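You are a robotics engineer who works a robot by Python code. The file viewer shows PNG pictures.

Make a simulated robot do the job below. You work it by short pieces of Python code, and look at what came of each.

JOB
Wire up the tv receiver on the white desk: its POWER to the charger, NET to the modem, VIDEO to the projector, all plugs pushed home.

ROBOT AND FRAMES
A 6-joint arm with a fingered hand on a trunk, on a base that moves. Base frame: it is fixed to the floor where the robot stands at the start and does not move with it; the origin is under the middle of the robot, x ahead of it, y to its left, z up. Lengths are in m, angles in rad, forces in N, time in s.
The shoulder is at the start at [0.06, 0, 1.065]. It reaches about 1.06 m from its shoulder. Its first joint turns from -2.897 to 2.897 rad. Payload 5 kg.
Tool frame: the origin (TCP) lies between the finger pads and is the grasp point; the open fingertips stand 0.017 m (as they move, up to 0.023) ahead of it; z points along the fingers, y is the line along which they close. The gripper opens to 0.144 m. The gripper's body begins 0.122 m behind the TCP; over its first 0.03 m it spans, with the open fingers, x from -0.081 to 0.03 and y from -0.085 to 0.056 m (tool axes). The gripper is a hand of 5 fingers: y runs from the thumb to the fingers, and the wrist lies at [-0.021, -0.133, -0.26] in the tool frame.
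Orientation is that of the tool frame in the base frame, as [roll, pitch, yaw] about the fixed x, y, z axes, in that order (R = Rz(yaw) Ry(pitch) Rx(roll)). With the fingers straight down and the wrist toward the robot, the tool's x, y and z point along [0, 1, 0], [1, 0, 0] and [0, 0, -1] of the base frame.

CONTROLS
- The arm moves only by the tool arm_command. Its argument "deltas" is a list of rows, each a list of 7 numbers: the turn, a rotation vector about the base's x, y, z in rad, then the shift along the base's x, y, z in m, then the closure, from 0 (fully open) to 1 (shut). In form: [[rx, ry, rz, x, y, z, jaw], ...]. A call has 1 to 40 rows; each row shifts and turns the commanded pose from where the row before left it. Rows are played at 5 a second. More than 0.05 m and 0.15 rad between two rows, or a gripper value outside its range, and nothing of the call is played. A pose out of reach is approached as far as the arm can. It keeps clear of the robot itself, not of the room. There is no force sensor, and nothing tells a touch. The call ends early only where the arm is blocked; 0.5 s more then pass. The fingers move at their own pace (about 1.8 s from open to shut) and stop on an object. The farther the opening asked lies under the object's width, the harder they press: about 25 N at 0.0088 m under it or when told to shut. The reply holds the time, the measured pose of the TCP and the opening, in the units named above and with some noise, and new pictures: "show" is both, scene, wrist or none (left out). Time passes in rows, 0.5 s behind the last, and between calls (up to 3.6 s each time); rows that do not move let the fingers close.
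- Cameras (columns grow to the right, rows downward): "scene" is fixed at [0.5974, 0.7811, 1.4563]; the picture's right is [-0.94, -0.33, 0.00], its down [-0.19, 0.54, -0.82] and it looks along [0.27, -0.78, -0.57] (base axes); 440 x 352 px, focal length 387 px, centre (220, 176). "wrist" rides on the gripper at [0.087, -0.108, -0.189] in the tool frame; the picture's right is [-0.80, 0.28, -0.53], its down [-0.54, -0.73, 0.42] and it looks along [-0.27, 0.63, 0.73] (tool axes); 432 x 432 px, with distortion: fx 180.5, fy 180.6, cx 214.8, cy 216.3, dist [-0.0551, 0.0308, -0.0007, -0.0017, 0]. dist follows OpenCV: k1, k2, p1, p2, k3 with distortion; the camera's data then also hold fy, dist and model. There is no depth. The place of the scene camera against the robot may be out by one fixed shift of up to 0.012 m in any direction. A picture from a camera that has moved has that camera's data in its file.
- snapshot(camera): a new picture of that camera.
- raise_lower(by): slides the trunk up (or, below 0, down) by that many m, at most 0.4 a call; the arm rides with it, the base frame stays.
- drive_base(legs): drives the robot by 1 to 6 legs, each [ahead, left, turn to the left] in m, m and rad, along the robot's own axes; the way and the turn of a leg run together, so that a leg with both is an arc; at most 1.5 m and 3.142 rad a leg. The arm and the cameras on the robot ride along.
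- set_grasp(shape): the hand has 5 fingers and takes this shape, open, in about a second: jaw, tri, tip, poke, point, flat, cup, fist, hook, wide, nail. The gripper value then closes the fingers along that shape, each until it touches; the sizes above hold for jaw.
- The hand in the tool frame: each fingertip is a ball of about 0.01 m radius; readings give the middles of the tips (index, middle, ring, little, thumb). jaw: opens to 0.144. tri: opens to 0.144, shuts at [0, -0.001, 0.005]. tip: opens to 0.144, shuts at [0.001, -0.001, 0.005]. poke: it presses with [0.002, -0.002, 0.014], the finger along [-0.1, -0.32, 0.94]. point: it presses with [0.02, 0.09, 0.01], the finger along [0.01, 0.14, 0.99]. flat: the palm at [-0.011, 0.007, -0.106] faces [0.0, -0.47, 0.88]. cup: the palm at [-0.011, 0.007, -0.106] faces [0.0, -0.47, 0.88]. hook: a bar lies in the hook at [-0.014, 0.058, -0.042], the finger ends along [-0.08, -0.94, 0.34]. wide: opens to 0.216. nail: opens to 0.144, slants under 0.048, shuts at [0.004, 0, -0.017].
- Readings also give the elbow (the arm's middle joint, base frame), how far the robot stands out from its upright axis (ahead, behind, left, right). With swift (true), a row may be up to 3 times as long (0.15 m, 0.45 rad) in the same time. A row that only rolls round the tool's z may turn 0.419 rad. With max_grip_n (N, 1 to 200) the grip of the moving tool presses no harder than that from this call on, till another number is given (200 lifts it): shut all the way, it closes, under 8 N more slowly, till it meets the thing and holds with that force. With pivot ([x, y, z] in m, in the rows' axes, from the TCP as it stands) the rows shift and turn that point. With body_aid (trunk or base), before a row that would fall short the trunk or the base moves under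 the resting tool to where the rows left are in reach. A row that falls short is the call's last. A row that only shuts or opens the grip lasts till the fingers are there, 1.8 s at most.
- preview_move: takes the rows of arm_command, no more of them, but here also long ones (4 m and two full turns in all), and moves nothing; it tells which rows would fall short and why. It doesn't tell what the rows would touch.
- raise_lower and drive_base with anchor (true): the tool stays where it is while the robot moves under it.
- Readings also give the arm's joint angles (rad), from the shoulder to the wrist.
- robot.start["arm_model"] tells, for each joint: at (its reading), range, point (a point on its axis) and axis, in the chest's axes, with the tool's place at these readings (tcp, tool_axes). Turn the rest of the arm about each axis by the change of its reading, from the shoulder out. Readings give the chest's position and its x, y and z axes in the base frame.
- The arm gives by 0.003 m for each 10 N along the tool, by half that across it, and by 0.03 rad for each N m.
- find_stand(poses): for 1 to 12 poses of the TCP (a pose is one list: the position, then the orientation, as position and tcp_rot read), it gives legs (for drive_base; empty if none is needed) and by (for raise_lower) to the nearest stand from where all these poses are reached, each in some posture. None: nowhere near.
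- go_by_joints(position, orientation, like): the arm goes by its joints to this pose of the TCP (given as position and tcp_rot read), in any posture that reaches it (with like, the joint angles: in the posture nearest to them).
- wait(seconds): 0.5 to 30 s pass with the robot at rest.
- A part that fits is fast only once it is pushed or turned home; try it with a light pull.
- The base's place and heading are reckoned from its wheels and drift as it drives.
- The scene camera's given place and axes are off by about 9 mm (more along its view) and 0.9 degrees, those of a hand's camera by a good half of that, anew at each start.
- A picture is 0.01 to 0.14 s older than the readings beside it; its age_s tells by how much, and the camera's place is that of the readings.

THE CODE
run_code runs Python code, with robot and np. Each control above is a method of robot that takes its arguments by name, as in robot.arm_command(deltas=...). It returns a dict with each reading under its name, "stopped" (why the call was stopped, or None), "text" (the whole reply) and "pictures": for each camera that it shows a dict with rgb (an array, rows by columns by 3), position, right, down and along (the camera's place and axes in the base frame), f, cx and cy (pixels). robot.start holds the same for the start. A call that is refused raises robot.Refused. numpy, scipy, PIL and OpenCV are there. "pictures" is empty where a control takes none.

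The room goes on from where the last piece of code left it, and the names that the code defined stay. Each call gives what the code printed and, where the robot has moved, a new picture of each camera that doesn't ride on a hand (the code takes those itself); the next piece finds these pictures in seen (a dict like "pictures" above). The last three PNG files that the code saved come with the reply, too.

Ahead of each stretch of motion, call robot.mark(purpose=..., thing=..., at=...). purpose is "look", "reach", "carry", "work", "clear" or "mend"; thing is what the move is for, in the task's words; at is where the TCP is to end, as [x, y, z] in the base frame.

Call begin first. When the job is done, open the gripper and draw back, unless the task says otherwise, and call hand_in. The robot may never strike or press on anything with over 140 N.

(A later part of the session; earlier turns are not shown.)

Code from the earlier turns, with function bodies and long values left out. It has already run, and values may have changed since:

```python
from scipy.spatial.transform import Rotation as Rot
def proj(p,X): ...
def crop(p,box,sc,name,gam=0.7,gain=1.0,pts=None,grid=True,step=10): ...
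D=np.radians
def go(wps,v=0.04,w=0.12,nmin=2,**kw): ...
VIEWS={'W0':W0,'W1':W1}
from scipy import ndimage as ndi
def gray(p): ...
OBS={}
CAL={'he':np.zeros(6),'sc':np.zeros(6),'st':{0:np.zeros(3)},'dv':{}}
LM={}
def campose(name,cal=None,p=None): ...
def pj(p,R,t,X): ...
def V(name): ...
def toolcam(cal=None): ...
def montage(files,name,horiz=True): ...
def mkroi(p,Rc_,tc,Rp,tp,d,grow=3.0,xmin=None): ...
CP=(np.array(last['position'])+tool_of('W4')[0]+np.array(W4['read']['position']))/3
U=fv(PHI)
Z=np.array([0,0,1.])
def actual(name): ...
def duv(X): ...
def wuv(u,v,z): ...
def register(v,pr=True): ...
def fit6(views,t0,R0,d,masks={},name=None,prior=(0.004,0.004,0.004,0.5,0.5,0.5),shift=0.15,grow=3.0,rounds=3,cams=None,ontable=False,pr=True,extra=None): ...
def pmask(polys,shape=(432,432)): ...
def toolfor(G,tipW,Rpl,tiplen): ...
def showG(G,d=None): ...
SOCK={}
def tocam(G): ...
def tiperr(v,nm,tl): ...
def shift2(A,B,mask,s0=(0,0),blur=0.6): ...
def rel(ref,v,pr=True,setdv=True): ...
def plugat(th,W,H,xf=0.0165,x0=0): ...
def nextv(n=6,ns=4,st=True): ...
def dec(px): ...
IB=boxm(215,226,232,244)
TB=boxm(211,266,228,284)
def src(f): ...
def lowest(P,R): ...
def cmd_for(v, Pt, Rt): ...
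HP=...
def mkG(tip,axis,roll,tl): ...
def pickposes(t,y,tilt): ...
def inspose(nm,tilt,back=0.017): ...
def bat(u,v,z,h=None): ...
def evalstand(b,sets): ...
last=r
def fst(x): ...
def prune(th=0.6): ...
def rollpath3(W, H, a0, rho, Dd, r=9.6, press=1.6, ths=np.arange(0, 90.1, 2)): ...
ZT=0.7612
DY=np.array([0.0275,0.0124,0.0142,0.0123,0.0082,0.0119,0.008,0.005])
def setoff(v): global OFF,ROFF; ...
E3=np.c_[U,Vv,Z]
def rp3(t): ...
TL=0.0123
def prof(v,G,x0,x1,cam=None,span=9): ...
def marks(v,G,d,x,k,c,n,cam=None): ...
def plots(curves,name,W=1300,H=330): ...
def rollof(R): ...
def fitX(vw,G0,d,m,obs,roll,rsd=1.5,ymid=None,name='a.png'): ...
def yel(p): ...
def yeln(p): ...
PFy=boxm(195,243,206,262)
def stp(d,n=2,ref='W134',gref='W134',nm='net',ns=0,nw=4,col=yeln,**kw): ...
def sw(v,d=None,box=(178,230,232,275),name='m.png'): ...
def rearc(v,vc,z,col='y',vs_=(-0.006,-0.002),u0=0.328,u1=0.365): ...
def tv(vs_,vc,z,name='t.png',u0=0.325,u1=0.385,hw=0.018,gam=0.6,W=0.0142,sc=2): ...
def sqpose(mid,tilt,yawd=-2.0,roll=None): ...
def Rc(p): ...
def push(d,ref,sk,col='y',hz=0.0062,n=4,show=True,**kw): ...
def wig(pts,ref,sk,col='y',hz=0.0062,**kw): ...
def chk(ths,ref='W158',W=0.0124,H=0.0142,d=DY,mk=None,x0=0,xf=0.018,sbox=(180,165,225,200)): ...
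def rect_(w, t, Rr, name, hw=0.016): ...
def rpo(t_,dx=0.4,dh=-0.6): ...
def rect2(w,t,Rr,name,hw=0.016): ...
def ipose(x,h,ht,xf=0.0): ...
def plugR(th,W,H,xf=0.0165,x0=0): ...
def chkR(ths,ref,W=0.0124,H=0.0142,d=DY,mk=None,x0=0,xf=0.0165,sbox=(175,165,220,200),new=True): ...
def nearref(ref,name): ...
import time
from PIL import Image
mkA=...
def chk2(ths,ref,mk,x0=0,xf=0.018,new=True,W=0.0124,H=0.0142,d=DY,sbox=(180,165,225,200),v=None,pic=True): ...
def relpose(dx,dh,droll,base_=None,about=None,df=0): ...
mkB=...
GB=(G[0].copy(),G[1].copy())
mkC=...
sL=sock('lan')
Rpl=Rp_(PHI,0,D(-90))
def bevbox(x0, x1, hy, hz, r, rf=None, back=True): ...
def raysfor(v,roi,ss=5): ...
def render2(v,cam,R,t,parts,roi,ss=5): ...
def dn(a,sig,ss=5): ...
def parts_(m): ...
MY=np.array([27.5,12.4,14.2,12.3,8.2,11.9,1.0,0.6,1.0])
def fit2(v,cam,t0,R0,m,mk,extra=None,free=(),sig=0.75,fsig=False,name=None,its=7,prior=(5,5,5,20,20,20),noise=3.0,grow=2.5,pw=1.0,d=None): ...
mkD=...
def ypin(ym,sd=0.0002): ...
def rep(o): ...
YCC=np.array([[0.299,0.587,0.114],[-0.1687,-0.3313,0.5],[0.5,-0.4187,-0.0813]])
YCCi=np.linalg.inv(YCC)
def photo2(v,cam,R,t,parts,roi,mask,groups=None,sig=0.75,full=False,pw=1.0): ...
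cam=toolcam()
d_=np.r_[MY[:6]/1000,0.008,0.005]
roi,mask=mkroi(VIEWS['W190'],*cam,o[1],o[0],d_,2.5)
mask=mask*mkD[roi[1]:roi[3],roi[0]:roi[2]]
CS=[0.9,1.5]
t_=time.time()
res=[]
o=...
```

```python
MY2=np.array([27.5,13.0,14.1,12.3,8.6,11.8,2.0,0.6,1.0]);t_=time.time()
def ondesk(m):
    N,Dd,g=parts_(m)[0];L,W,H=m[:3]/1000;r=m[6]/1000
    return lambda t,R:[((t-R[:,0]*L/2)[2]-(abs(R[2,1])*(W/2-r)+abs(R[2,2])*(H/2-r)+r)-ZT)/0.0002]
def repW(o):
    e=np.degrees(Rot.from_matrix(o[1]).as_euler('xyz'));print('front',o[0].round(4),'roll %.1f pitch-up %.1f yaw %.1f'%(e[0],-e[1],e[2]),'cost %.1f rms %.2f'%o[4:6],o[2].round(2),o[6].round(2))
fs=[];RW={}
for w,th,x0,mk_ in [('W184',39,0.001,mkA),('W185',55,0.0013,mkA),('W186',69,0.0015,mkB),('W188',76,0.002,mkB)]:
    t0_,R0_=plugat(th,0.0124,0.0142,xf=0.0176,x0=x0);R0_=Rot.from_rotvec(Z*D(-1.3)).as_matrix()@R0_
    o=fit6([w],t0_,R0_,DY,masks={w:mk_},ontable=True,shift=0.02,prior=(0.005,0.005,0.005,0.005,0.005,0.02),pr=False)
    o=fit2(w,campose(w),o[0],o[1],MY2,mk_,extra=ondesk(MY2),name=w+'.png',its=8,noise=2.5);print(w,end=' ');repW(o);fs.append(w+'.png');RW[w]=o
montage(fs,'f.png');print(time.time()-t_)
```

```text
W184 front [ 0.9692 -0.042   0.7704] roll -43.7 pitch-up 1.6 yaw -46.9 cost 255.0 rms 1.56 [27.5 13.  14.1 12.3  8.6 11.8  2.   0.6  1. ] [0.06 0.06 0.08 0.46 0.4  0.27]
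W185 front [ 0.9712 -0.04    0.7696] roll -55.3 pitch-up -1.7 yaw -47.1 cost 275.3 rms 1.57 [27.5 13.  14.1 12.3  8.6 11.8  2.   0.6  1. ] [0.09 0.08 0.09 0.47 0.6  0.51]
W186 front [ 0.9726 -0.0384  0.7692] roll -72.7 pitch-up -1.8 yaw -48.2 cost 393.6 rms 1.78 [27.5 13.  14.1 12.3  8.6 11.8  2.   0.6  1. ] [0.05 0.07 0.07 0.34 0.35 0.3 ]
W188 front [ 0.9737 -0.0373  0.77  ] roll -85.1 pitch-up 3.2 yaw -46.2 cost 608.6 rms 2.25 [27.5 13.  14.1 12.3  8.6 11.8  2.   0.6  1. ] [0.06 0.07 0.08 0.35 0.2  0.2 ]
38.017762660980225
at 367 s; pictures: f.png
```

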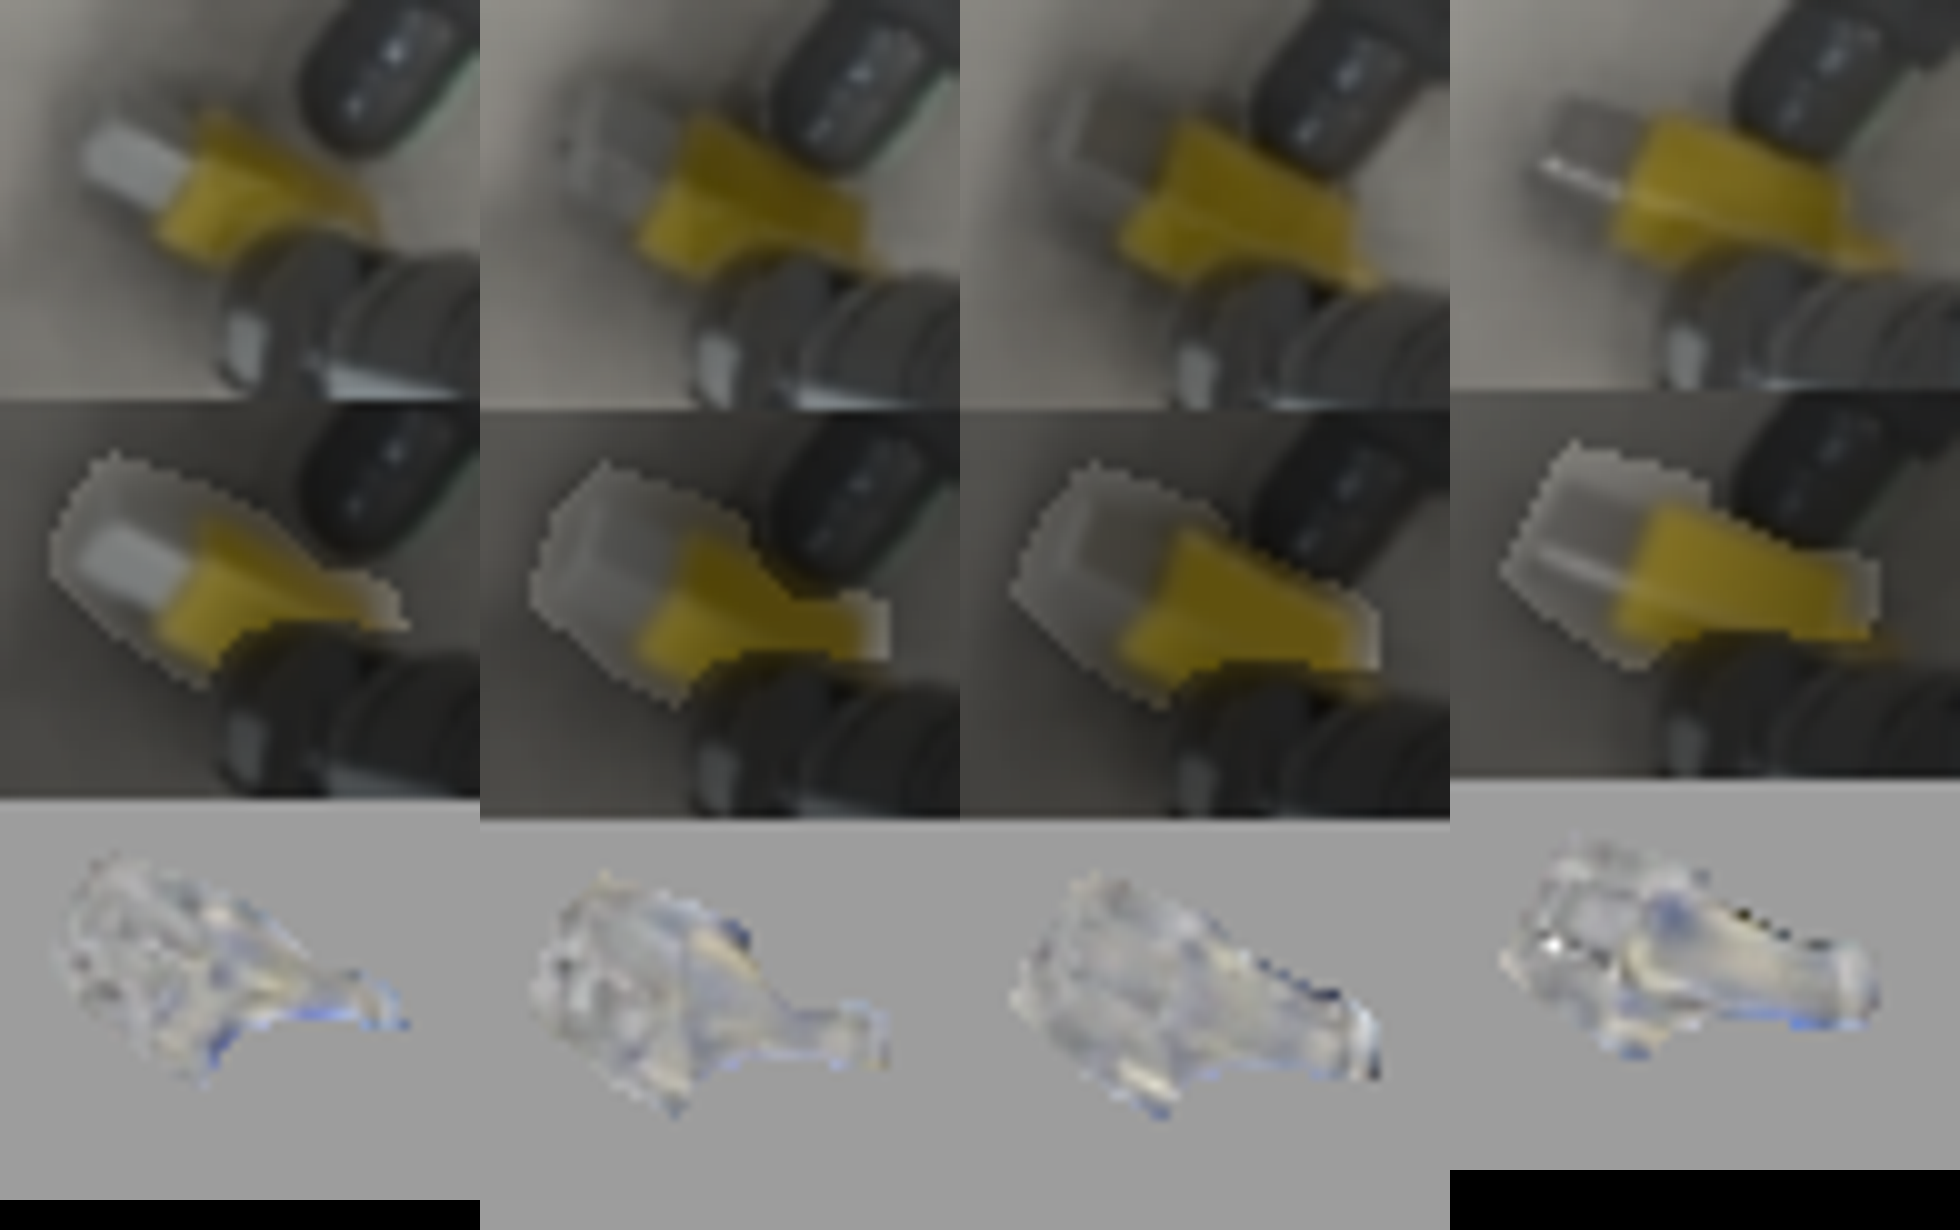

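```python
mkE=pmask([[(201,272),(201.5,265),(204,261),(208,258.8),(213,258.3),(218,259.5),(222,260.5),(240,259),(240,295),(200,295)],[(208,246),(210,249.5),(213,251.5),(217,253),(222,252),(235,240),(225,228),(211,238)]])
print(np.round(VIEWS['W134']['read']['fingertips'],4)[[0,4]],np.round(VIEWS['W190']['read']['fingertips'],4)[[0,4]])
ym=(GB[0]-GB[1][:,0]*GB[0][0]/GB[1][0,0])[1];print(ym)
fs=[]
for w in ['W133','W134']:
    o=fit2(w,toolcam(),*GB,MY2,mkE,extra=ypin(ym),name=w+'.png',its=10,noise=2.5);rep(o);fs.append(w+'.png')
for w,mk_ in [('W189',mkC),('W190',mkD)]:
    o=fit2(w,toolcam(),*res[1][:2],MY2,mk_,extra=ypin(-0.0012),name=w+'.png',its=10,noise=2.5);rep(o);fs.append(w+'.png')
montage(fs,'f.png')
print('thumb',shift2(gray(VIEWS['W134']),gray(VIEWS['W190']),TB),'idx',shift2(gray(VIEWS['W134']),gray(VIEWS['W190']),IB))
```

```text
[[ 0.0011  0.0151  0.0055]
 [ 0.0019 -0.0161  0.0041]] [[ 0.0024  0.0138  0.0052]
 [ 0.0005 -0.0181  0.003 ]]
-0.000488265306122449
front [18.65  0.39 11.51] axis [0.978 0.045 0.205] roll 11.5 pinch [ 0.   -0.48  7.6 ] tip [30.67  0.94 14.04] sig 0.75 cost 365.2 rms 1.78 [27.5 13.  14.1 12.3  8.6 11.8  2.   0.6  1. ] [0.03 0.06 0.05 0.36 0.19 0.26]
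front [18.54  0.32 11.71] axis [0.978 0.043 0.202] roll 10.6 pinch [ 0.   -0.51  7.88] tip [30.57  0.85 14.2 ] sig 0.75 cost 426.2 rms 1.93 [27.5 13.  14.1 12.3  8.6 11.8  2.   0.6  1. ] [0.06 0.11 0.07 0.41 0.25 0.42]
front [16.98 -1.3  14.98] axis [ 0.97  -0.001  0.243] roll 6.5 pinch [ 0.   -1.27 10.73] tip [28.91 -1.31 17.96] sig 0.75 cost 532.4 rms 2.15 [27.5 13.  14.1 12.3  8.6 11.8  2.   0.6  1. ] [0.03 0.04 0.04 0.29 0.14 0.17]
front [16.55 -2.39 14.93] axis [ 0.951 -0.062  0.303] roll 7.1 pinch [ 0.   -1.32  9.65] tip [28.24 -3.15 18.66] sig 0.75 cost 272.9 rms 1.59 [27.5 13.  14.1 12.3  8.6 11.8  2.   0.6  1. ] [0.04 0.05 0.04 0.49 0.2  0.32]
thumb (array([0.49, 1.3 ]), np.float64(0.988)) idx (array([-0.49,  0.06]), np.float64(0.964))
at 367 s; pictures: none, as the robot has not moved
```

```python
for w,mk_ in [('W186',mkB),('W188',mkB)]:
    P,R=actual(w);Gw=(R.T@(RW[w][0]-P),R.T@RW[w][1]);dv_=CAL['dv'][w].copy()
    register(w,pr=False);P2,R2=actual(w);print(w,'moved by registering',((P2-P)@E3*1000).round(2),sum(w in OBS[k] for k in OBS))
    print('  G',(Gw[0]*1000).round(2),Gw[1][:,0].round(3),'roll %.1f'%rollof(Gw[1]),'pinch',((Gw[0]-Gw[1][:,0]*Gw[0][0]/Gw[1][0,0])*1000).round(2),'tips',(np.array(VIEWS[w]['read']['fingertips'])[[0,4]]*1000).round(1).tolist())
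for w in ['W132','W133','W134','W135','W186','W187','W188','W189','W190']:
    print(w,(np.array(VIEWS[w]['read']['fingertips'])[[0,4]]*1000).round(1).tolist(),shift2(gray(VIEWS['W134']),gray(VIEWS[w]),TB)[0],shift2(gray(VIEWS['W134']),gray(VIEWS[w]),IB)[0])
print(src(dec));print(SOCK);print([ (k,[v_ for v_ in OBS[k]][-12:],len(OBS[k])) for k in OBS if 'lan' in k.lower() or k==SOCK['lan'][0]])
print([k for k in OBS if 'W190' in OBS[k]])
```

```text
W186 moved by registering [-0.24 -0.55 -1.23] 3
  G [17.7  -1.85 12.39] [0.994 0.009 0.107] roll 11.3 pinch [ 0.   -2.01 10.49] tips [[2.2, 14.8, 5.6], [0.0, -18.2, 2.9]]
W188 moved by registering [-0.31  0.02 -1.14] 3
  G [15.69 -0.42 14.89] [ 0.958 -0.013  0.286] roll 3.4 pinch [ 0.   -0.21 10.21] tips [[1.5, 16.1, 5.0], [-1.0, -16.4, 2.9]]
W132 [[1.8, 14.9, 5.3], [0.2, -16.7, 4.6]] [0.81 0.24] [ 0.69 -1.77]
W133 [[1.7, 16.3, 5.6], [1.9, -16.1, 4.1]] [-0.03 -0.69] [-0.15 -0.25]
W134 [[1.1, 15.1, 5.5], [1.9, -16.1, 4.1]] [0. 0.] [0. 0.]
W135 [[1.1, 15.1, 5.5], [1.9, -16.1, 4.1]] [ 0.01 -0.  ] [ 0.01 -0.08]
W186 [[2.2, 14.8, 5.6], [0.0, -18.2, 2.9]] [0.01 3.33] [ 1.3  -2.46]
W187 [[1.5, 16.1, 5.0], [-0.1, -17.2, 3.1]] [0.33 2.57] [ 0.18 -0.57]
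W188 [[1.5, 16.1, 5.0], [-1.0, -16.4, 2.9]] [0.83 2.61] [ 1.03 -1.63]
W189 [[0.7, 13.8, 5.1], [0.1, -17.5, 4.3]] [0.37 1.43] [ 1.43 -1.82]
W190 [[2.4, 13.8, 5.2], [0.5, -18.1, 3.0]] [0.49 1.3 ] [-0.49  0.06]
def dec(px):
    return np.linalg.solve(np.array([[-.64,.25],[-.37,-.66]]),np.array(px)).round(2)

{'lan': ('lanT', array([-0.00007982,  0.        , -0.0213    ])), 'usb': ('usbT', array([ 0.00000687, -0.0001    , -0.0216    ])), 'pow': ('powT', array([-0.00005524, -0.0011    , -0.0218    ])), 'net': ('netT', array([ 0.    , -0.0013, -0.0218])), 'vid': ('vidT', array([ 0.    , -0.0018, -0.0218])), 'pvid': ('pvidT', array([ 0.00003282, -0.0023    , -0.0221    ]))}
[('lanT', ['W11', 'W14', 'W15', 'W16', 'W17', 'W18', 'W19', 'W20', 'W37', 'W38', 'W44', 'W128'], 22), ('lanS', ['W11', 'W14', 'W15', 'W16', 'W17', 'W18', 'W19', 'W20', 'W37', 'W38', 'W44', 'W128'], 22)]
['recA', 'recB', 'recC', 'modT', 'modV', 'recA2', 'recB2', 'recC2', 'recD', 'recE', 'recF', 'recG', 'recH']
at 367 s; pictures: none, as the robot has not moved
```

```python
G=mkG((28.35,-3.25,18.3),(0.953,-0.058,0.297),5.5,TL);GC=tocam(G);showG(G);tiperr('W190','lan',TL)
Pt,Rt=toolfor(G,sL-U*0.004,Rpl,TL);Pc,Rc_=cmd_for('W190',Pt,Rt)
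print(duv(Pc)-duv(CP),lowest(Pt,Rt),np.round([duv(x) for x in HP@Rt.T+Pt],3)[[2,3,4,10,11,12]])
Pm,Rm=cmd_for('W190',*toolfor(G,sL-U*0.016,Rpl,TL))
robot.mark(purpose='carry',thing='yellow network plug to the modem LAN socket',at=Pc.tolist())
go([(Pm,Rm,1.0),(Pc,Rc_,1.0)],v=0.008,w=0.04)
v=nextv(16,8);register(v);tiperr(v,'lan',TL)
A_,B_=VIEWS['W190'],VIEWS[v];print('front px',shift2(yeln(A_),yeln(B_),PFy)[0],'thumb',shift2(gray(A_),gray(B_),TB)[0])
Image.fromarray(np.clip(VIEWS[v]['rgb'],0,255).astype(np.uint8)).resize((864,864),Image.LANCZOS).save('w.png')
sw(v)
```

```text
G front mm [16.63 -2.54 14.65] axis [ 0.953 -0.058  0.297] wide [-0.028 -0.994 -0.105]
W190 tip-socket (u,v,z) mm [-31.52   1.52  -0.91] rot about U,V,Z deg [-1.8  4.7  3.7]
[ 0.02657334  0.00018822 -0.00184415] (np.float64(0.028), np.float64(0.403)) [[0.368 0.594 0.806]
 [0.347 0.538 0.864]
 [0.335 0.545 0.933]
 [0.353 0.675 0.872]
 [0.403 0.739 0.986]
 [0.401 0.694 0.99 ]]
t 368.7 stop None pos [0.9465 0.3183 0.8026] err mm [0.5 1.5 0.8] rot err [-0.0015  0.0002 -0.0004] open 0.0117
  idx [0.0024, 0.0138, 0.0052] thumb [0.0005, -0.0181, 0.003] q [-0.497, 0.527, 0.0, 1.538, -1.288, 1.625, 2.005] chest [0.3059, 0.0785, 0.9018]
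W191 n 15 rms 0.263 dv [ 1.2  1.  -0.8  0.7 -0.7 -0.4] TCP [0.953  0.3109 0.8025] vs cmd [ 6.9 -6.   0.7] [-0.0005  0.0022 -0.0091]
W191 tip-socket (u,v,z) mm [-3.65 -0.23 -0.75] rot about U,V,Z deg [-0.4  0.1  0.3]
front px [ 0.4  -0.05] thumb [-0.04  0.05]
at 369 s; pictures: scene, w.png, m.png
```

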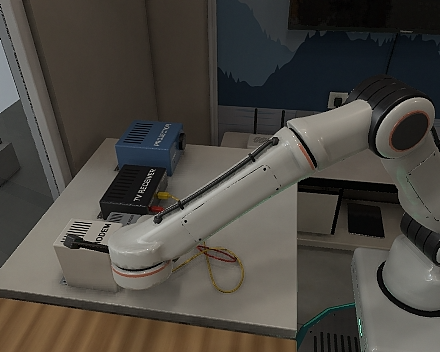

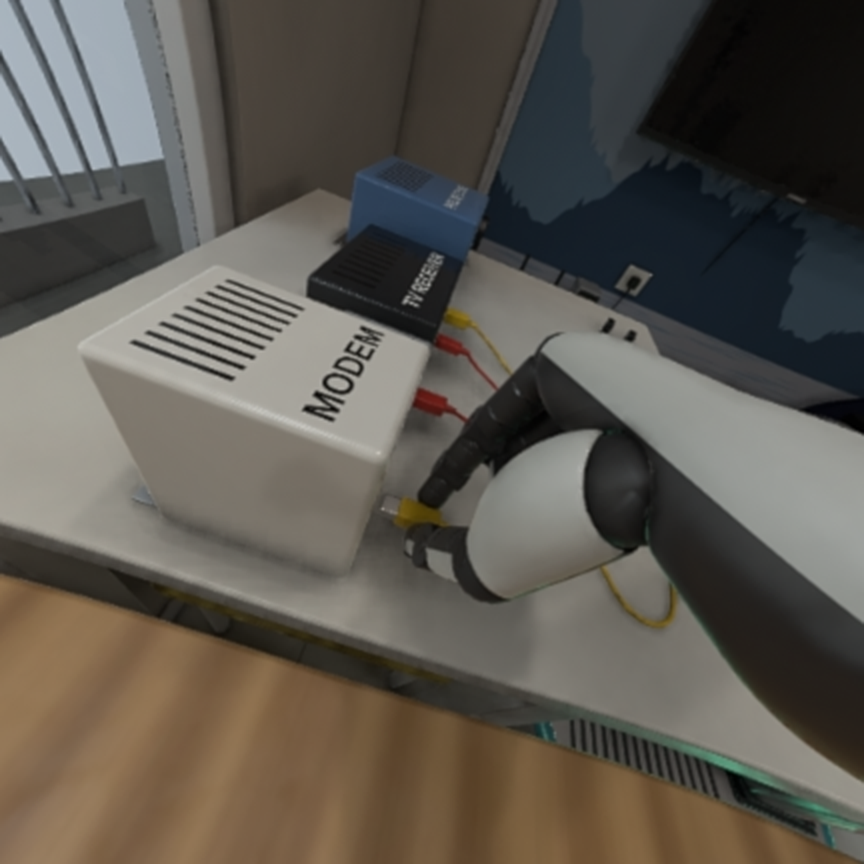

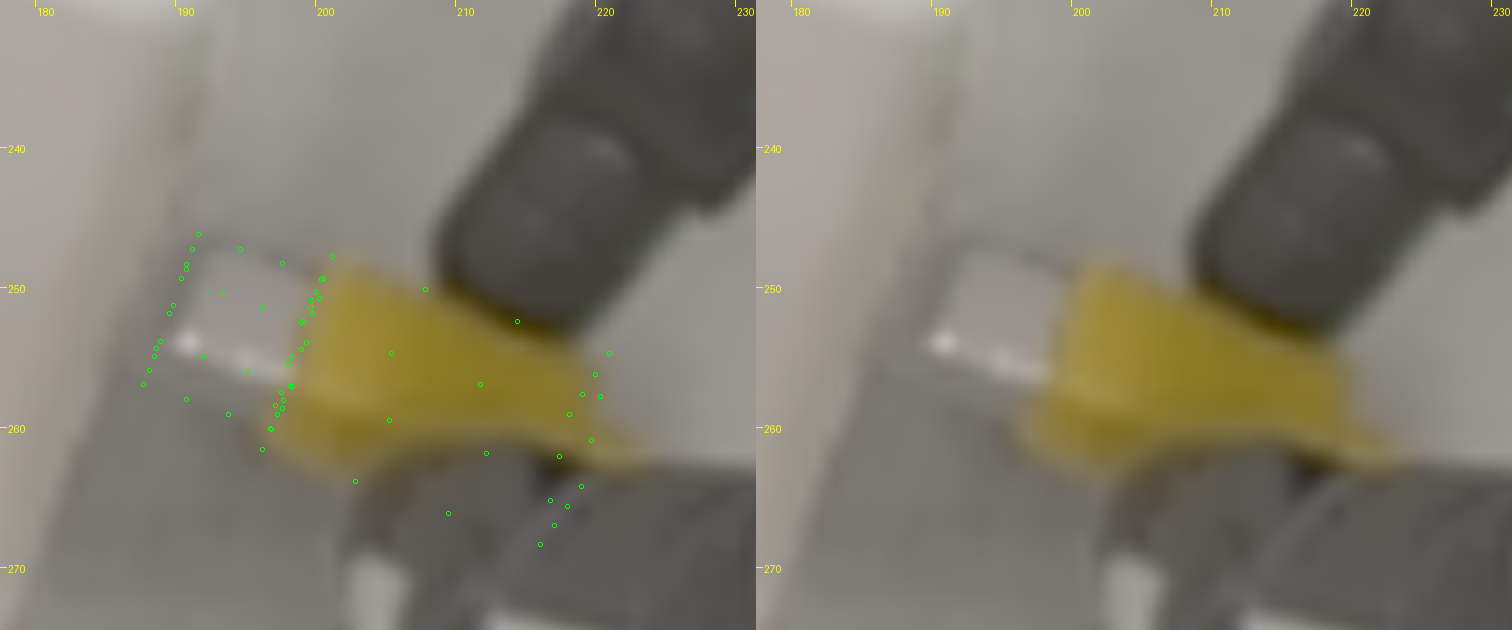

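```python
v='W191'
for k in OBS:
    if v in OBS[k]: print(k,(proj(V(v),LM[k])[0]-np.array(OBS[k][v][:2])).round(2),np.round(OBS[k][v],2))
dv_=CAL['dv'][v].copy();rel('W190',v);tiperr(v,'lan',TL);dvrel=CAL['dv'][v].copy();CAL['dv'][v]=dv_
o=fit2(v,toolcam(),*G,MY2,mkD,extra=ypin(-0.0015),name='f.png',its=10,noise=2.5);rep(o)
print(src(prune))
```

```text
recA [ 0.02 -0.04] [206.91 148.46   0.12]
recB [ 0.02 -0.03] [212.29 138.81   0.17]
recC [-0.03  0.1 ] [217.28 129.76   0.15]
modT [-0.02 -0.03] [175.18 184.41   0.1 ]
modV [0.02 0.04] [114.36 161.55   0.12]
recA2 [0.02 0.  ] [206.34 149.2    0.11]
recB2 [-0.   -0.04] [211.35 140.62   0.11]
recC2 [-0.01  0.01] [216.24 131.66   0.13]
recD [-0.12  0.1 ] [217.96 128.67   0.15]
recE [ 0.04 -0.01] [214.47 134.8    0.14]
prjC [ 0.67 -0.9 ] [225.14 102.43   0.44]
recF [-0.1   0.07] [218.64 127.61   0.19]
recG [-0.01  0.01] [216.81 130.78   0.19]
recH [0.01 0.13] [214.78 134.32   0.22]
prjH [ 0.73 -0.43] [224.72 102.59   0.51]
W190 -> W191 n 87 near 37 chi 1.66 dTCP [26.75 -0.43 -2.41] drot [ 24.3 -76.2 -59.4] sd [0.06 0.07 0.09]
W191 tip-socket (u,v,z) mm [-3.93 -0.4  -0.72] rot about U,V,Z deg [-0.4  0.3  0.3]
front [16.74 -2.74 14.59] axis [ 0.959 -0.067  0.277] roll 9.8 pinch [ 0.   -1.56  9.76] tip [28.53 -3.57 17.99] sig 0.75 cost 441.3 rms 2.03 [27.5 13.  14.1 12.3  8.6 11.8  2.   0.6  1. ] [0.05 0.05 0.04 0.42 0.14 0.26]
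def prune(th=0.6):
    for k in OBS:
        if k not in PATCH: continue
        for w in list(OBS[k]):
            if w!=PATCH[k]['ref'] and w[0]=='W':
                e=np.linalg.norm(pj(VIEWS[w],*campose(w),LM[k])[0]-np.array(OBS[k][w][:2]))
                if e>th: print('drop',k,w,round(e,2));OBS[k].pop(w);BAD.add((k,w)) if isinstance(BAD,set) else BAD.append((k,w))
at 369 s; pictures: f.png
```

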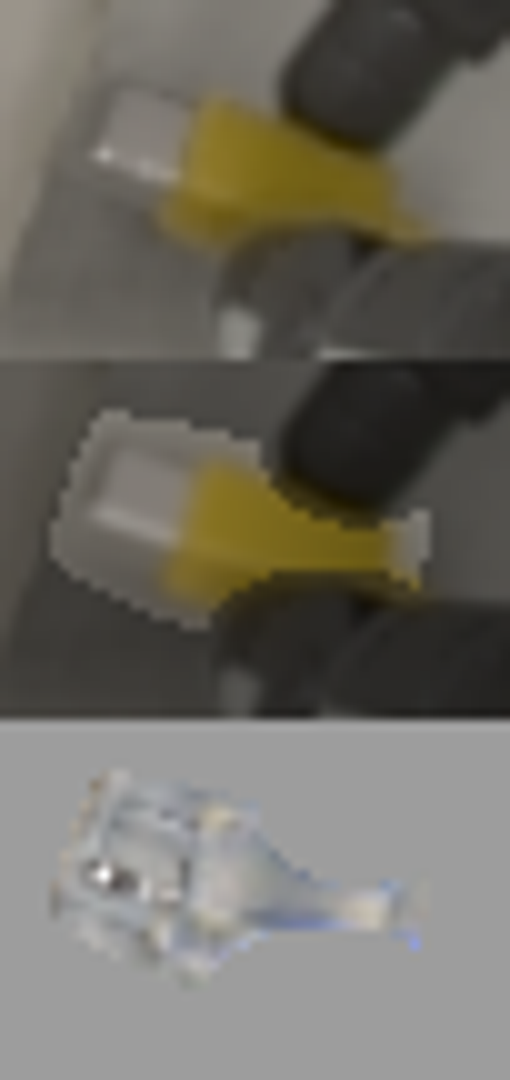

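```python
prune(0.7);CAL['dv']['W191']=(CAL['dv']['W191']+dvrel)/2
G=mkG((28.45,-3.45,18.1),(0.956,-0.062,0.287),7.0,TL);GC=tocam(G);tiperr('W191','lan',TL)
robot.mark(purpose='work',thing='push the yellow plug into the modem LAN socket',at=(CP+U*0.016).tolist())
CPREF=CP.copy()
v=stp((3.0,0.1,0.6),n=2,ref='W191',gref='W191',nm='lan',nw=6)
```

```text
drop prjC W191 1.12
drop prjH W191 0.85
W191 tip-socket (u,v,z) mm [-3.75 -0.14 -0.54] rot about U,V,Z deg [ 1.  -0.4  0.6]
t 369.5 stop None pos [0.9488 0.3191 0.8019] err mm [-0.2  1.6 -0.5] rot err [-0.0012 -0.0017  0.0006] open 0.0137
  idx [0.0014, 0.0152, 0.0043] thumb [0.0005, -0.0181, 0.003] q [-0.494, 0.531, 0.0, 1.529, -1.29, 1.625, 2.002] chest [0.3058, 0.0784, 0.9018]
W191 -> W192 n 112 near 35 chi 1.05 dTCP [ 2.4  -0.53  0.96] drot [ 0.3 -1.9  0.9] sd [0.04 0.05 0.06]
W192 tip-socket (u,v,z) mm [-1.34 -0.64  0.48] rot about U,V,Z deg [ 1.  -0.5  0.6]
front px [ 0.35 -0.35] thumb [-0.15  0.47] idx [0.73 0.08] in-hand x,y [-0.28  0.69] => tip [-1.62 -1.33  0.48]
at 370 s; pictures: scene
```

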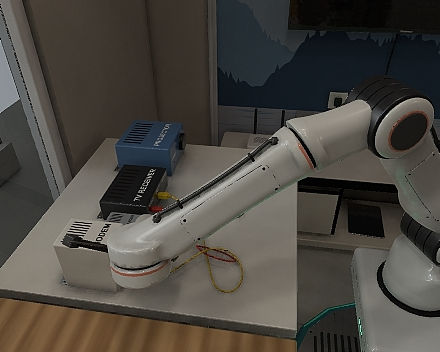

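```python
v=nextv(16,0,st=False);rel('W191',v);tiperr(v,'lan',TL)
print(VIEWS[v]['read']['opening'],np.round(VIEWS[v]['read']['fingertips'],4)[[0,4]])
fs=[]
for w in ['W191','W192',v]:
    crop(VIEWS[w],(182,234,228,278),13,w+'.png',gam=0.6,step=5);fs.append(w+'.png')
montage(fs,'m.png')
o=fit2(v,toolcam(),*G,MY2,mkD,extra=ypin(-0.0012),its=10,noise=2.5);rep(o)
```

```text
W191 -> W193 n 111 near 35 chi 1.01 dTCP [ 2.41 -0.54  0.94] drot [ 0.3 -2.   0.9] sd [0.05 0.05 0.06]
W193 tip-socket (u,v,z) mm [-1.33 -0.65  0.46] rot about U,V,Z deg [ 1.  -0.5  0.6]
0.0137 [[ 0.0014  0.0152  0.0043]
 [ 0.0005 -0.0181  0.003 ]]
front [16.74 -1.97 14.31] axis [ 0.968 -0.056  0.245] roll 10.1 pinch [ 0.   -1.   10.08] tip [28.64 -2.65 17.31] sig 0.75 cost 517.3 rms 2.19 [27.5 13.  14.1 12.3  8.6 11.8  2.   0.6  1. ] [0.04 0.06 0.03 0.36 0.19 0.25]
at 370 s; pictures: m.png
```

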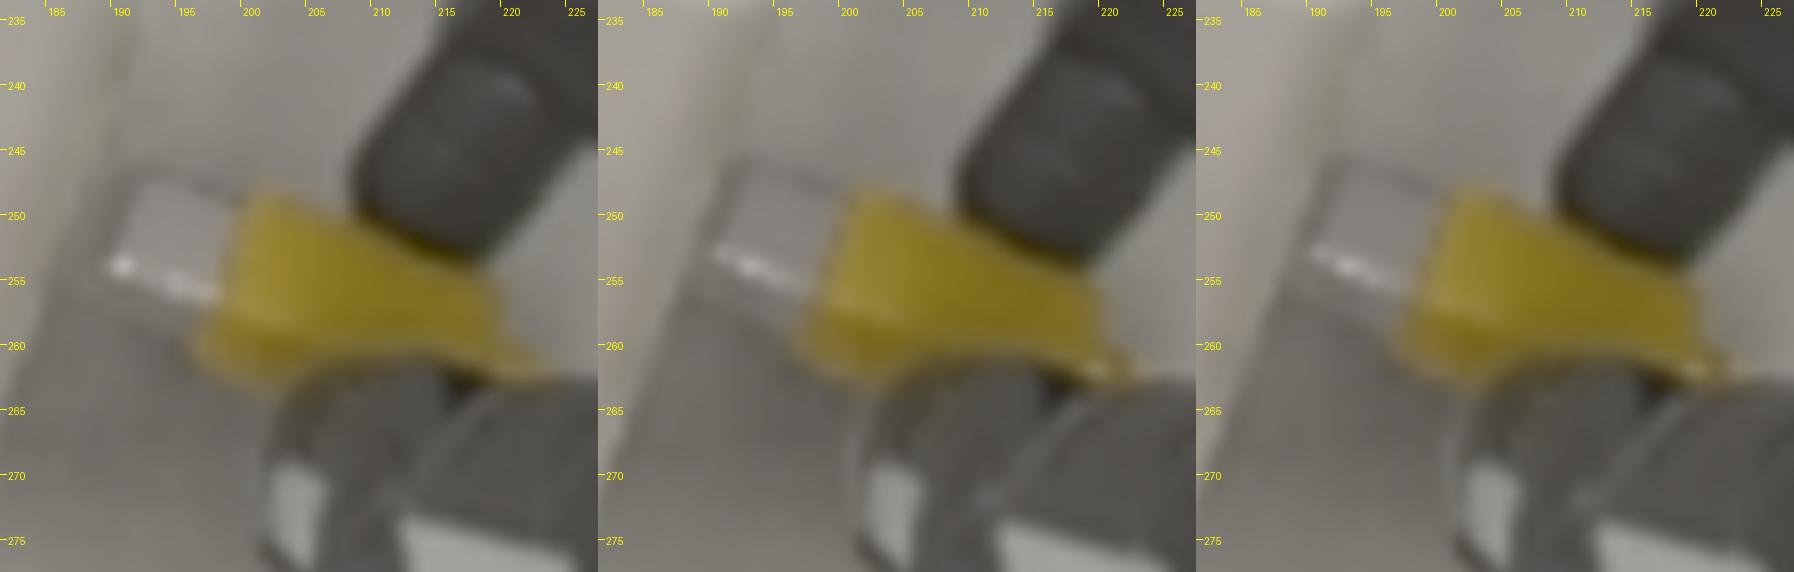

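```python
for w in ['W190','W191','W193']: print(w,'cam',duv(campose(w)[1]).round(4))
fs=[]
for w in ['W191','W193']:
    pts=[wuv(0.378,0.5957+a,0.7938+b) for a,b in [(-0.00665,-0.00465),(0.00665,-0.00465),(0.00665,0.00465),(-0.00665,0.00465)]]+[wuv(0.378,0.634,z) for z in np.arange(0.765,0.89,0.01)]+[wuv(0.378,vv,0.889) for vv in np.arange(0.56,0.635,0.01)]
    p=pj(VIEWS[w],*campose(w),np.array(pts))
    q_=dict(VIEWS[w]);q_['rgb']=np.clip((np.array(q_['rgb'],float)-50)*2.2,0,255)
    crop(q_,(165,215,225,290),13,w+'.png',gam=1,step=5,pts=p);fs.append(w+'.png')
montage(fs,'m.png')
print(last['text'])
```

```text
W190 cam [0.3577 0.727  0.9931]
W191 cam [0.3774 0.7197 0.9968]
W193 cam [0.3793 0.7191 0.9979]
clock: 369.5
position: [0.9488, 0.3191, 0.8019]
tcp_rot: [3.037, -0.308, 0.172]
opening: 0.0137
shape: tip
fingertips: [[0.0014, 0.0152, 0.0043], [-0.0111, -0.003, -0.0828], [-0.0355, -0.0058, -0.0933], [-0.0526, -0.0073, -0.0999], [0.0005, -0.0181, 0.003]]
joint angles: [-0.494, 0.531, 0.0, 1.529, -1.29, 1.625, 2.002]
elbow: [0.5305, 0.2219, 1.1863]
joints allow a turn about the tool's z of: [1.92, -1.92]
trunk travel left (down, up): [-0.313, 0.277]
robot x, y, heading: [0.3047, 0.0824, 0.177]
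stands out: [0.719, 0.319, 0.344, 0.319]
chest position: [0.3058, 0.0784, 0.9018]
chest axes: [[0.9839, 0.1787, -0.0012], [-0.1787, 0.9839, -0.0011], [0.001, 0.0013, 1.0]]
at 370 s; pictures: m.png
```

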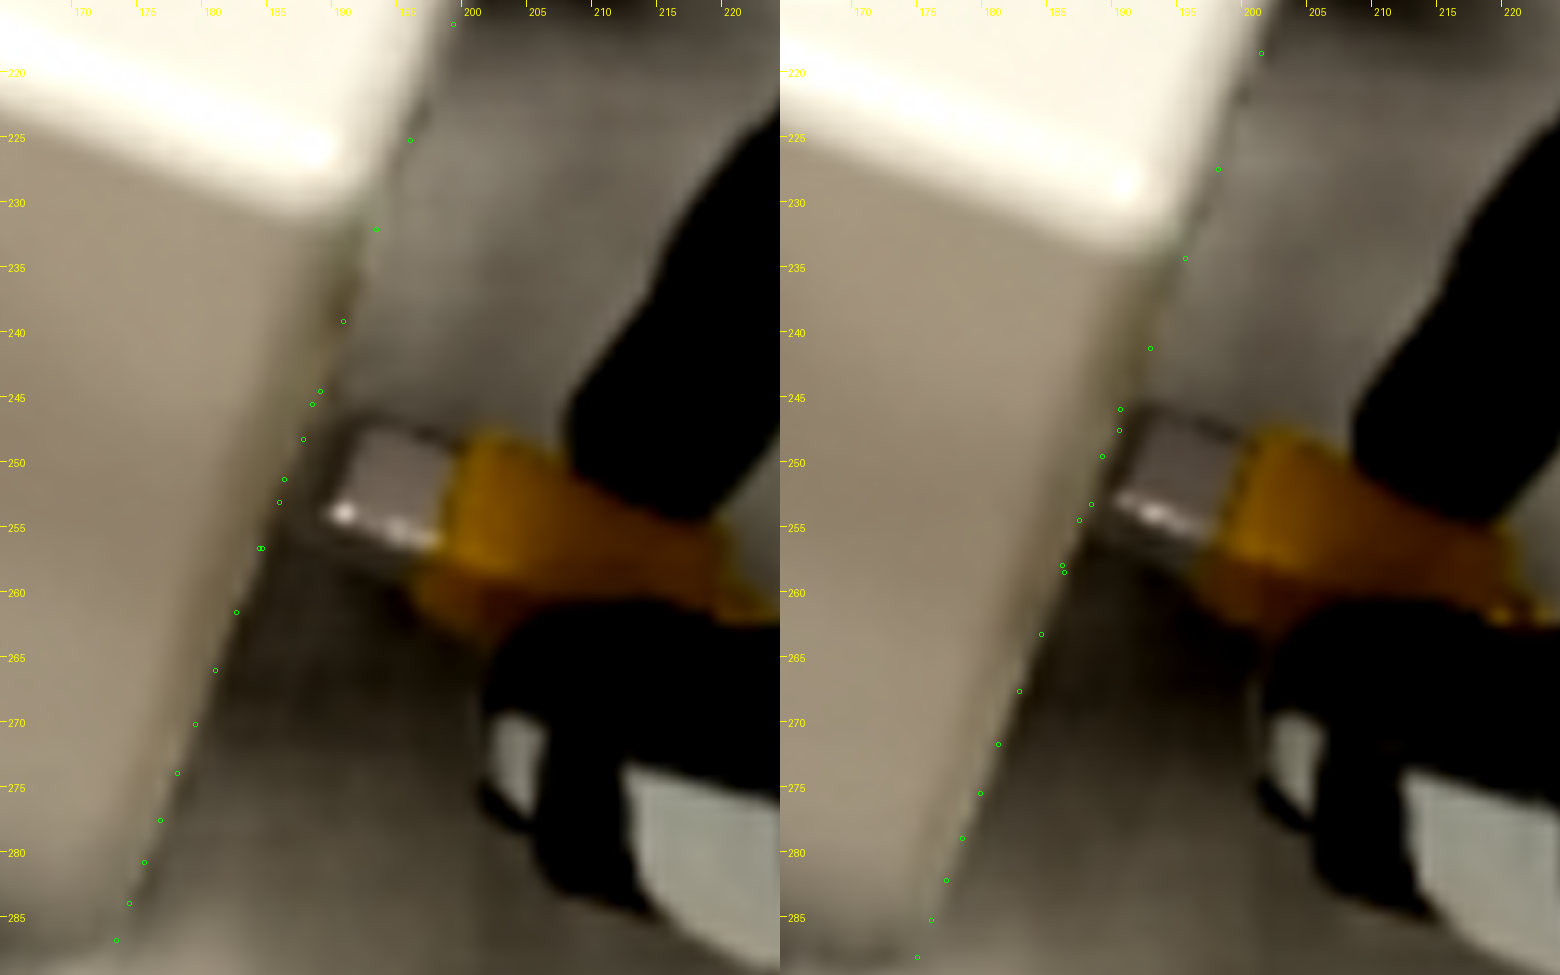

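```python
G=mkG((28.6,-2.3,17.8),(0.96,-0.035,0.277),8.0,TL);GC=tocam(G);tiperr('W193','lan',TL)
v=stp((0.0,1.6,-0.7),n=2,ref='W191',gref='W193',nm='lan',nw=12,max_grip_n=8)
fs=[]
for w in ['W193',v]:
    q_=dict(VIEWS[w]);q_['rgb']=np.clip((np.array(q_['rgb'],float)-30)*1.8,0,255)
    crop(q_,(182,234,228,278),13,w+'.png',gam=0.9,step=5);fs.append(w+'.png')
montage(fs,'m.png')
```

```text
W193 tip-socket (u,v,z) mm [-1.34 -1.76  0.9 ] rot about U,V,Z deg [ 2.  -1.3 -0.8]
t 370.3 stop None pos [0.9496 0.3207 0.8025] err mm [0.9 1.6 0.8] rot err [-0.0012 -0.0017 -0.0004] open 0.0137
  idx [0.0014, 0.0152, 0.0043] thumb [0.0005, -0.0181, 0.003] q [-0.496, 0.536, 0.0, 1.524, -1.29, 1.627, 2.002] chest [0.3058, 0.0785, 0.9018]
W191 -> W194 n 113 near 36 chi 0.95 dTCP [3.5  1.06 0.32] drot [ 0.3 -2.3  0.9] sd [0.04 0.04 0.05]
W194 tip-socket (u,v,z) mm [-0.24 -0.16  0.29] rot about U,V,Z deg [ 2.  -1.3 -0.8]
front px [-0.    0.01] thumb [-0.01 -0.01] idx [-0.01  0.02] in-hand x,y [-0.   -0.01] => tip [-0.24 -0.15  0.29]
at 370 s; pictures: scene, m.png
```

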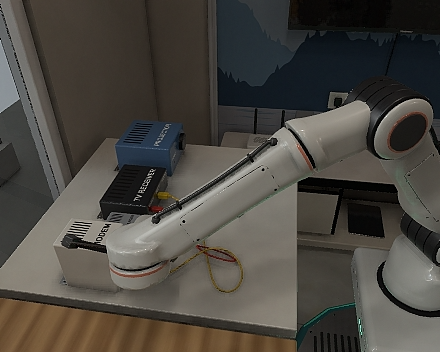

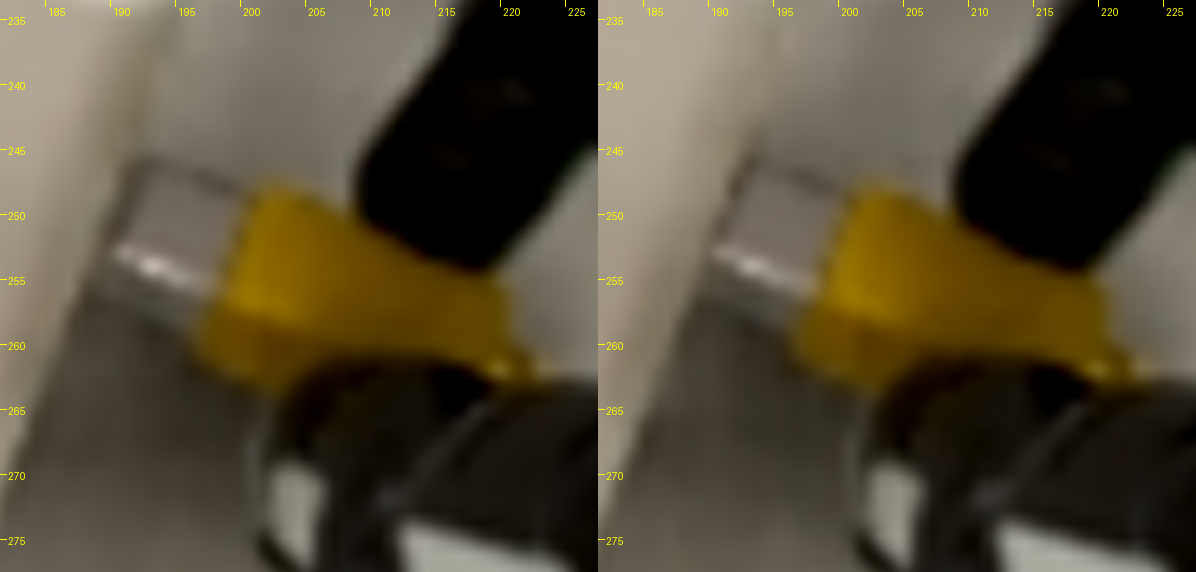

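```python
CPREF=CP.copy()
v=stp((1.5,0.1,0.0),n=2,ref='W194',gref='W194',nm='lan',nw=8)
```

```text
t 371.0 stop None pos [0.9513 0.3212 0.8016] err mm [ 1.2  1.8 -0.1] rot err [-0.0012 -0.0017 -0.0004] open 0.0137
  idx [0.0014, 0.0152, 0.0043] thumb [-0.0002, -0.0178, 0.0041] q [-0.496, 0.539, 0.0, 1.518, -1.29, 1.627, 2.0] chest [0.3058, 0.0784, 0.9018]
W194 -> W195 n 130 near 49 chi 0.90 dTCP [ 0.99 -0.15 -0.35] drot [ 0.1  0.6 -0.2] sd [0.03 0.03 0.03]
W195 tip-socket (u,v,z) mm [ 0.75 -0.31 -0.07] rot about U,V,Z deg [ 2.  -1.2 -0.9]
front px [0.02 0.07] thumb [ 0.01 -0.03] idx [ 0.   -0.05] in-hand x,y [-0.06 -0.07] => tip [ 0.69 -0.24 -0.07]
at 371 s; pictures: scene
```

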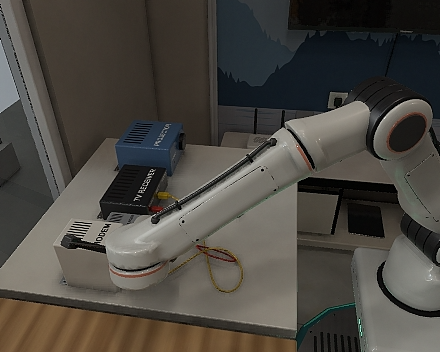

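```python
v=stp((1.5,0.3,0.3),n=2,ref='W194',gref='W194',nm='lan',nw=8)
print('lag',(((CP-CPREF)-(actual(v)[0]-actual('W194')[0]))@E3*1000).round(1))
```

```text
t 371.9 stop None pos [0.9522 0.3219 0.8021] err mm [0.7 1.9 0.1] rot err [-0.0012 -0.0017 -0.0004] open 0.0141
  idx [0.0014, 0.0152, 0.0043] thumb [-0.0002, -0.0178, 0.0041] q [-0.496, 0.541, 0.0, 1.515, -1.29, 1.63, 1.997] chest [0.3058, 0.0784, 0.9018]
W194 -> W196 n 131 near 49 chi 1.09 dTCP [ 1.72  0.31 -0.15] drot [-0.1  0.6 -0.5] sd [0.03 0.04 0.04]
W196 tip-socket (u,v,z) mm [1.48 0.13 0.13] rot about U,V,Z deg [ 2.  -1.2 -0.9]
front px [-0.07  0.09] thumb [-0.01 -0.13] idx [ 0.02 -0.06] in-hand x,y [ 0.05 -0.16] => tip [1.53 0.29 0.13]
lag [1.3 0.1 0.4]
at 372 s; pictures: scene
```

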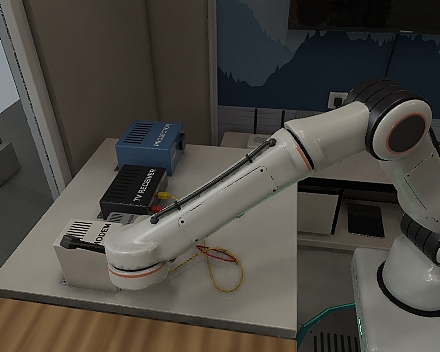

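```python
v=stp((2.0,0.2,0.6),n=2,ref='W194',gref='W194',nm='lan',nw=8)
print('lag',(((CP-CPREF)-(actual(v)[0]-actual('W194')[0]))@E3*1000).round(1))
def two(ws,box=(182,234,228,278),sc=13,lo=30,g=1.8):
    fs=[]
    for w in ws:
        q_=dict(VIEWS[w]);q_['rgb']=np.clip((np.array(q_['rgb'],float)-lo)*g,0,255)
        crop(q_,box,sc,w+'.png',gam=0.9,step=5);fs.append(w+'.png')
    montage(fs,'m.png')
two(['W194',v])
```

```text
t 372.5 stop None pos [0.9535 0.3216 0.8023] err mm [ 0.   1.  -0.3] rot err [-0.0015  0.0002 -0.0024] open 0.0142
  idx [0.0014, 0.0152, 0.0043] thumb [-0.0002, -0.0178, 0.0041] q [-0.494, 0.548, 0.0, 1.504, -1.292, 1.634, 1.993] chest [0.3057, 0.0784, 0.9018]
W194 -> W197 n 130 near 49 chi 1.39 dTCP [ 3.48  0.77 -0.21] drot [-0.   1.7 -1.6] sd [0.03 0.05 0.05]
W197 tip-socket (u,v,z) mm [3.23 0.56 0.03] rot about U,V,Z deg [ 2.  -1.2 -0.9]
front px [ 0.26 -0.04] thumb [ 0.   -0.17] idx [ 0.17 -0.22] in-hand x,y [-0.31  0.24] => tip [2.92 0.32 0.03]
lag [ 1.5 -0.2  1.1]
at 373 s; pictures: scene, m.png
```

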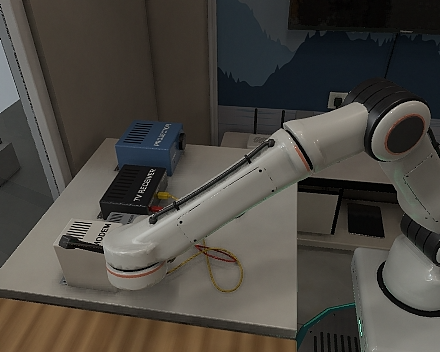

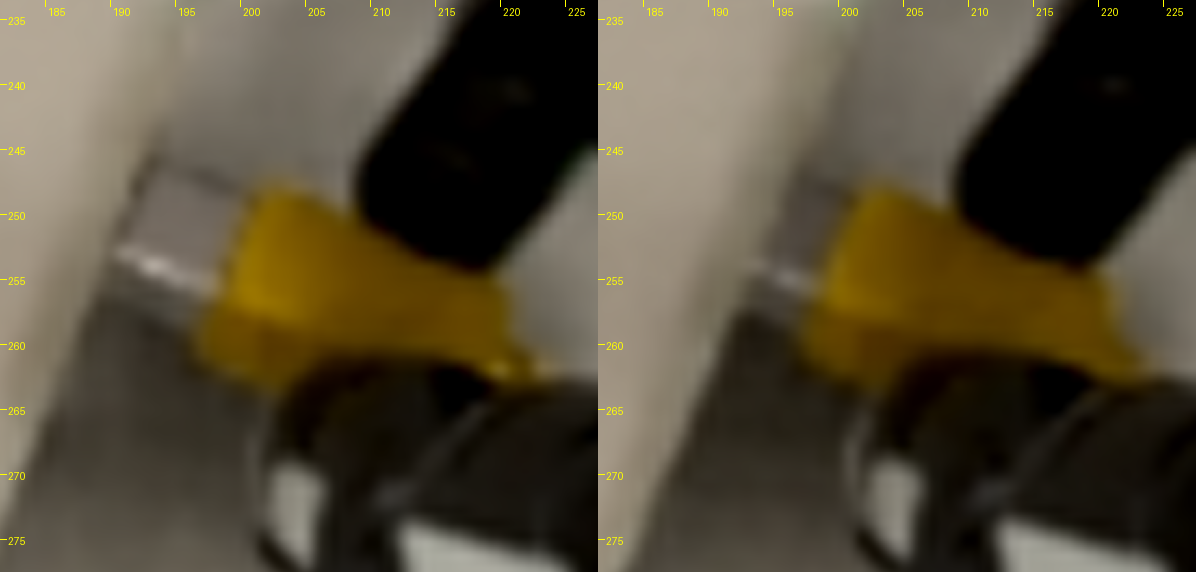

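```python
v=stp((2.5,0.1,0.6),n=2,ref='W194',gref='W194',nm='lan',nw=8)
print('lag',(((CP-CPREF)-(actual(v)[0]-actual('W194')[0]))@E3*1000).round(1),'rear',rearc('W194',0.5957,0.8),rearc(v,0.5957,0.8))
two(['W197',v])
```

```text
t 373.1 stop None pos [0.9551 0.3217 0.8037] err mm [-0.8  0.6  0.5] rot err [-0.0015  0.0002 -0.0024] open 0.0142
  idx [0.0014, 0.0152, 0.0043] thumb [-0.0002, -0.0178, 0.0041] q [-0.492, 0.55, 0.0, 1.497, -1.292, 1.637, 1.986] chest [0.3055, 0.0784, 0.9018]
W194 -> W198 n 126 near 47 chi 1.77 dTCP [4.91 0.08 1.04] drot [ 0.4  3.1 -2. ] sd [0.04 0.04 0.06]
W198 tip-socket (u,v,z) mm [ 4.65 -0.15  1.23] rot about U,V,Z deg [ 2.  -1.1 -1. ]
front px [0.61 0.45] thumb [ 0.32 -0.03] idx [ 0.14 -0.19] in-hand x,y [-1.   -0.12] => tip [ 3.65 -0.03  1.23]
lag [2.6 0.6 0.5] rear 338.76 341.4
at 373 s; pictures: scene, m.png
```

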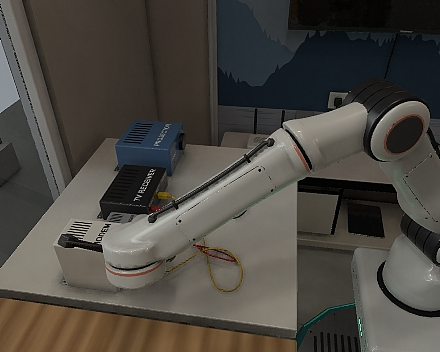

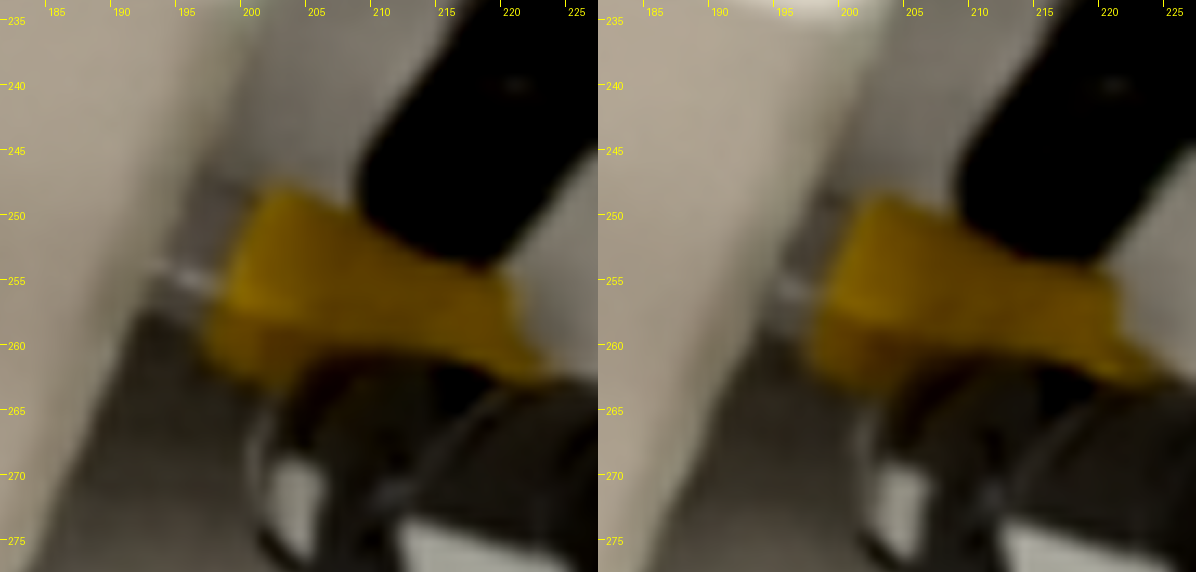

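```python
v=stp((1.2,0.2,-1.4),n=2,ref='W194',gref='W194',nm='lan',nw=8,max_grip_n=14)
print('lag',(((CP-CPREF)-(actual(v)[0]-actual('W194')[0]))@E3*1000).round(1),'rear',rearc(v,0.5957,0.8))
two(['W198',v])
```

```text
t 373.7 stop None pos [0.9562 0.3223 0.8022] err mm [-0.9  0.7  0.4] rot err [-0.0015  0.0002 -0.0024] open 0.0133
  idx [0.0017, 0.014, 0.0056] thumb [0.0005, -0.0161, 0.0039] q [-0.49, 0.555, 0.0, 1.494, -1.29, 1.635, 1.986] chest [0.3055, 0.0783, 0.9018]
W194 -> W199 n 114 near 32 chi 1.49 dTCP [ 5.97  0.07 -0.13] drot [ 0.6  2.9 -2.7] sd [0.05 0.07 0.08]
W199 tip-socket (u,v,z) mm [ 5.71 -0.17  0.07] rot about U,V,Z deg [ 2.  -1.1 -1. ]
front px [0.64 0.21] thumb [ 0.43 -0.71] idx [-0.   -0.28] in-hand x,y [-0.92  0.2 ] => tip [ 4.79 -0.37  0.07]
lag [2.7 0.8 0.2] rear 342.64
at 374 s; pictures: scene, m.png
```

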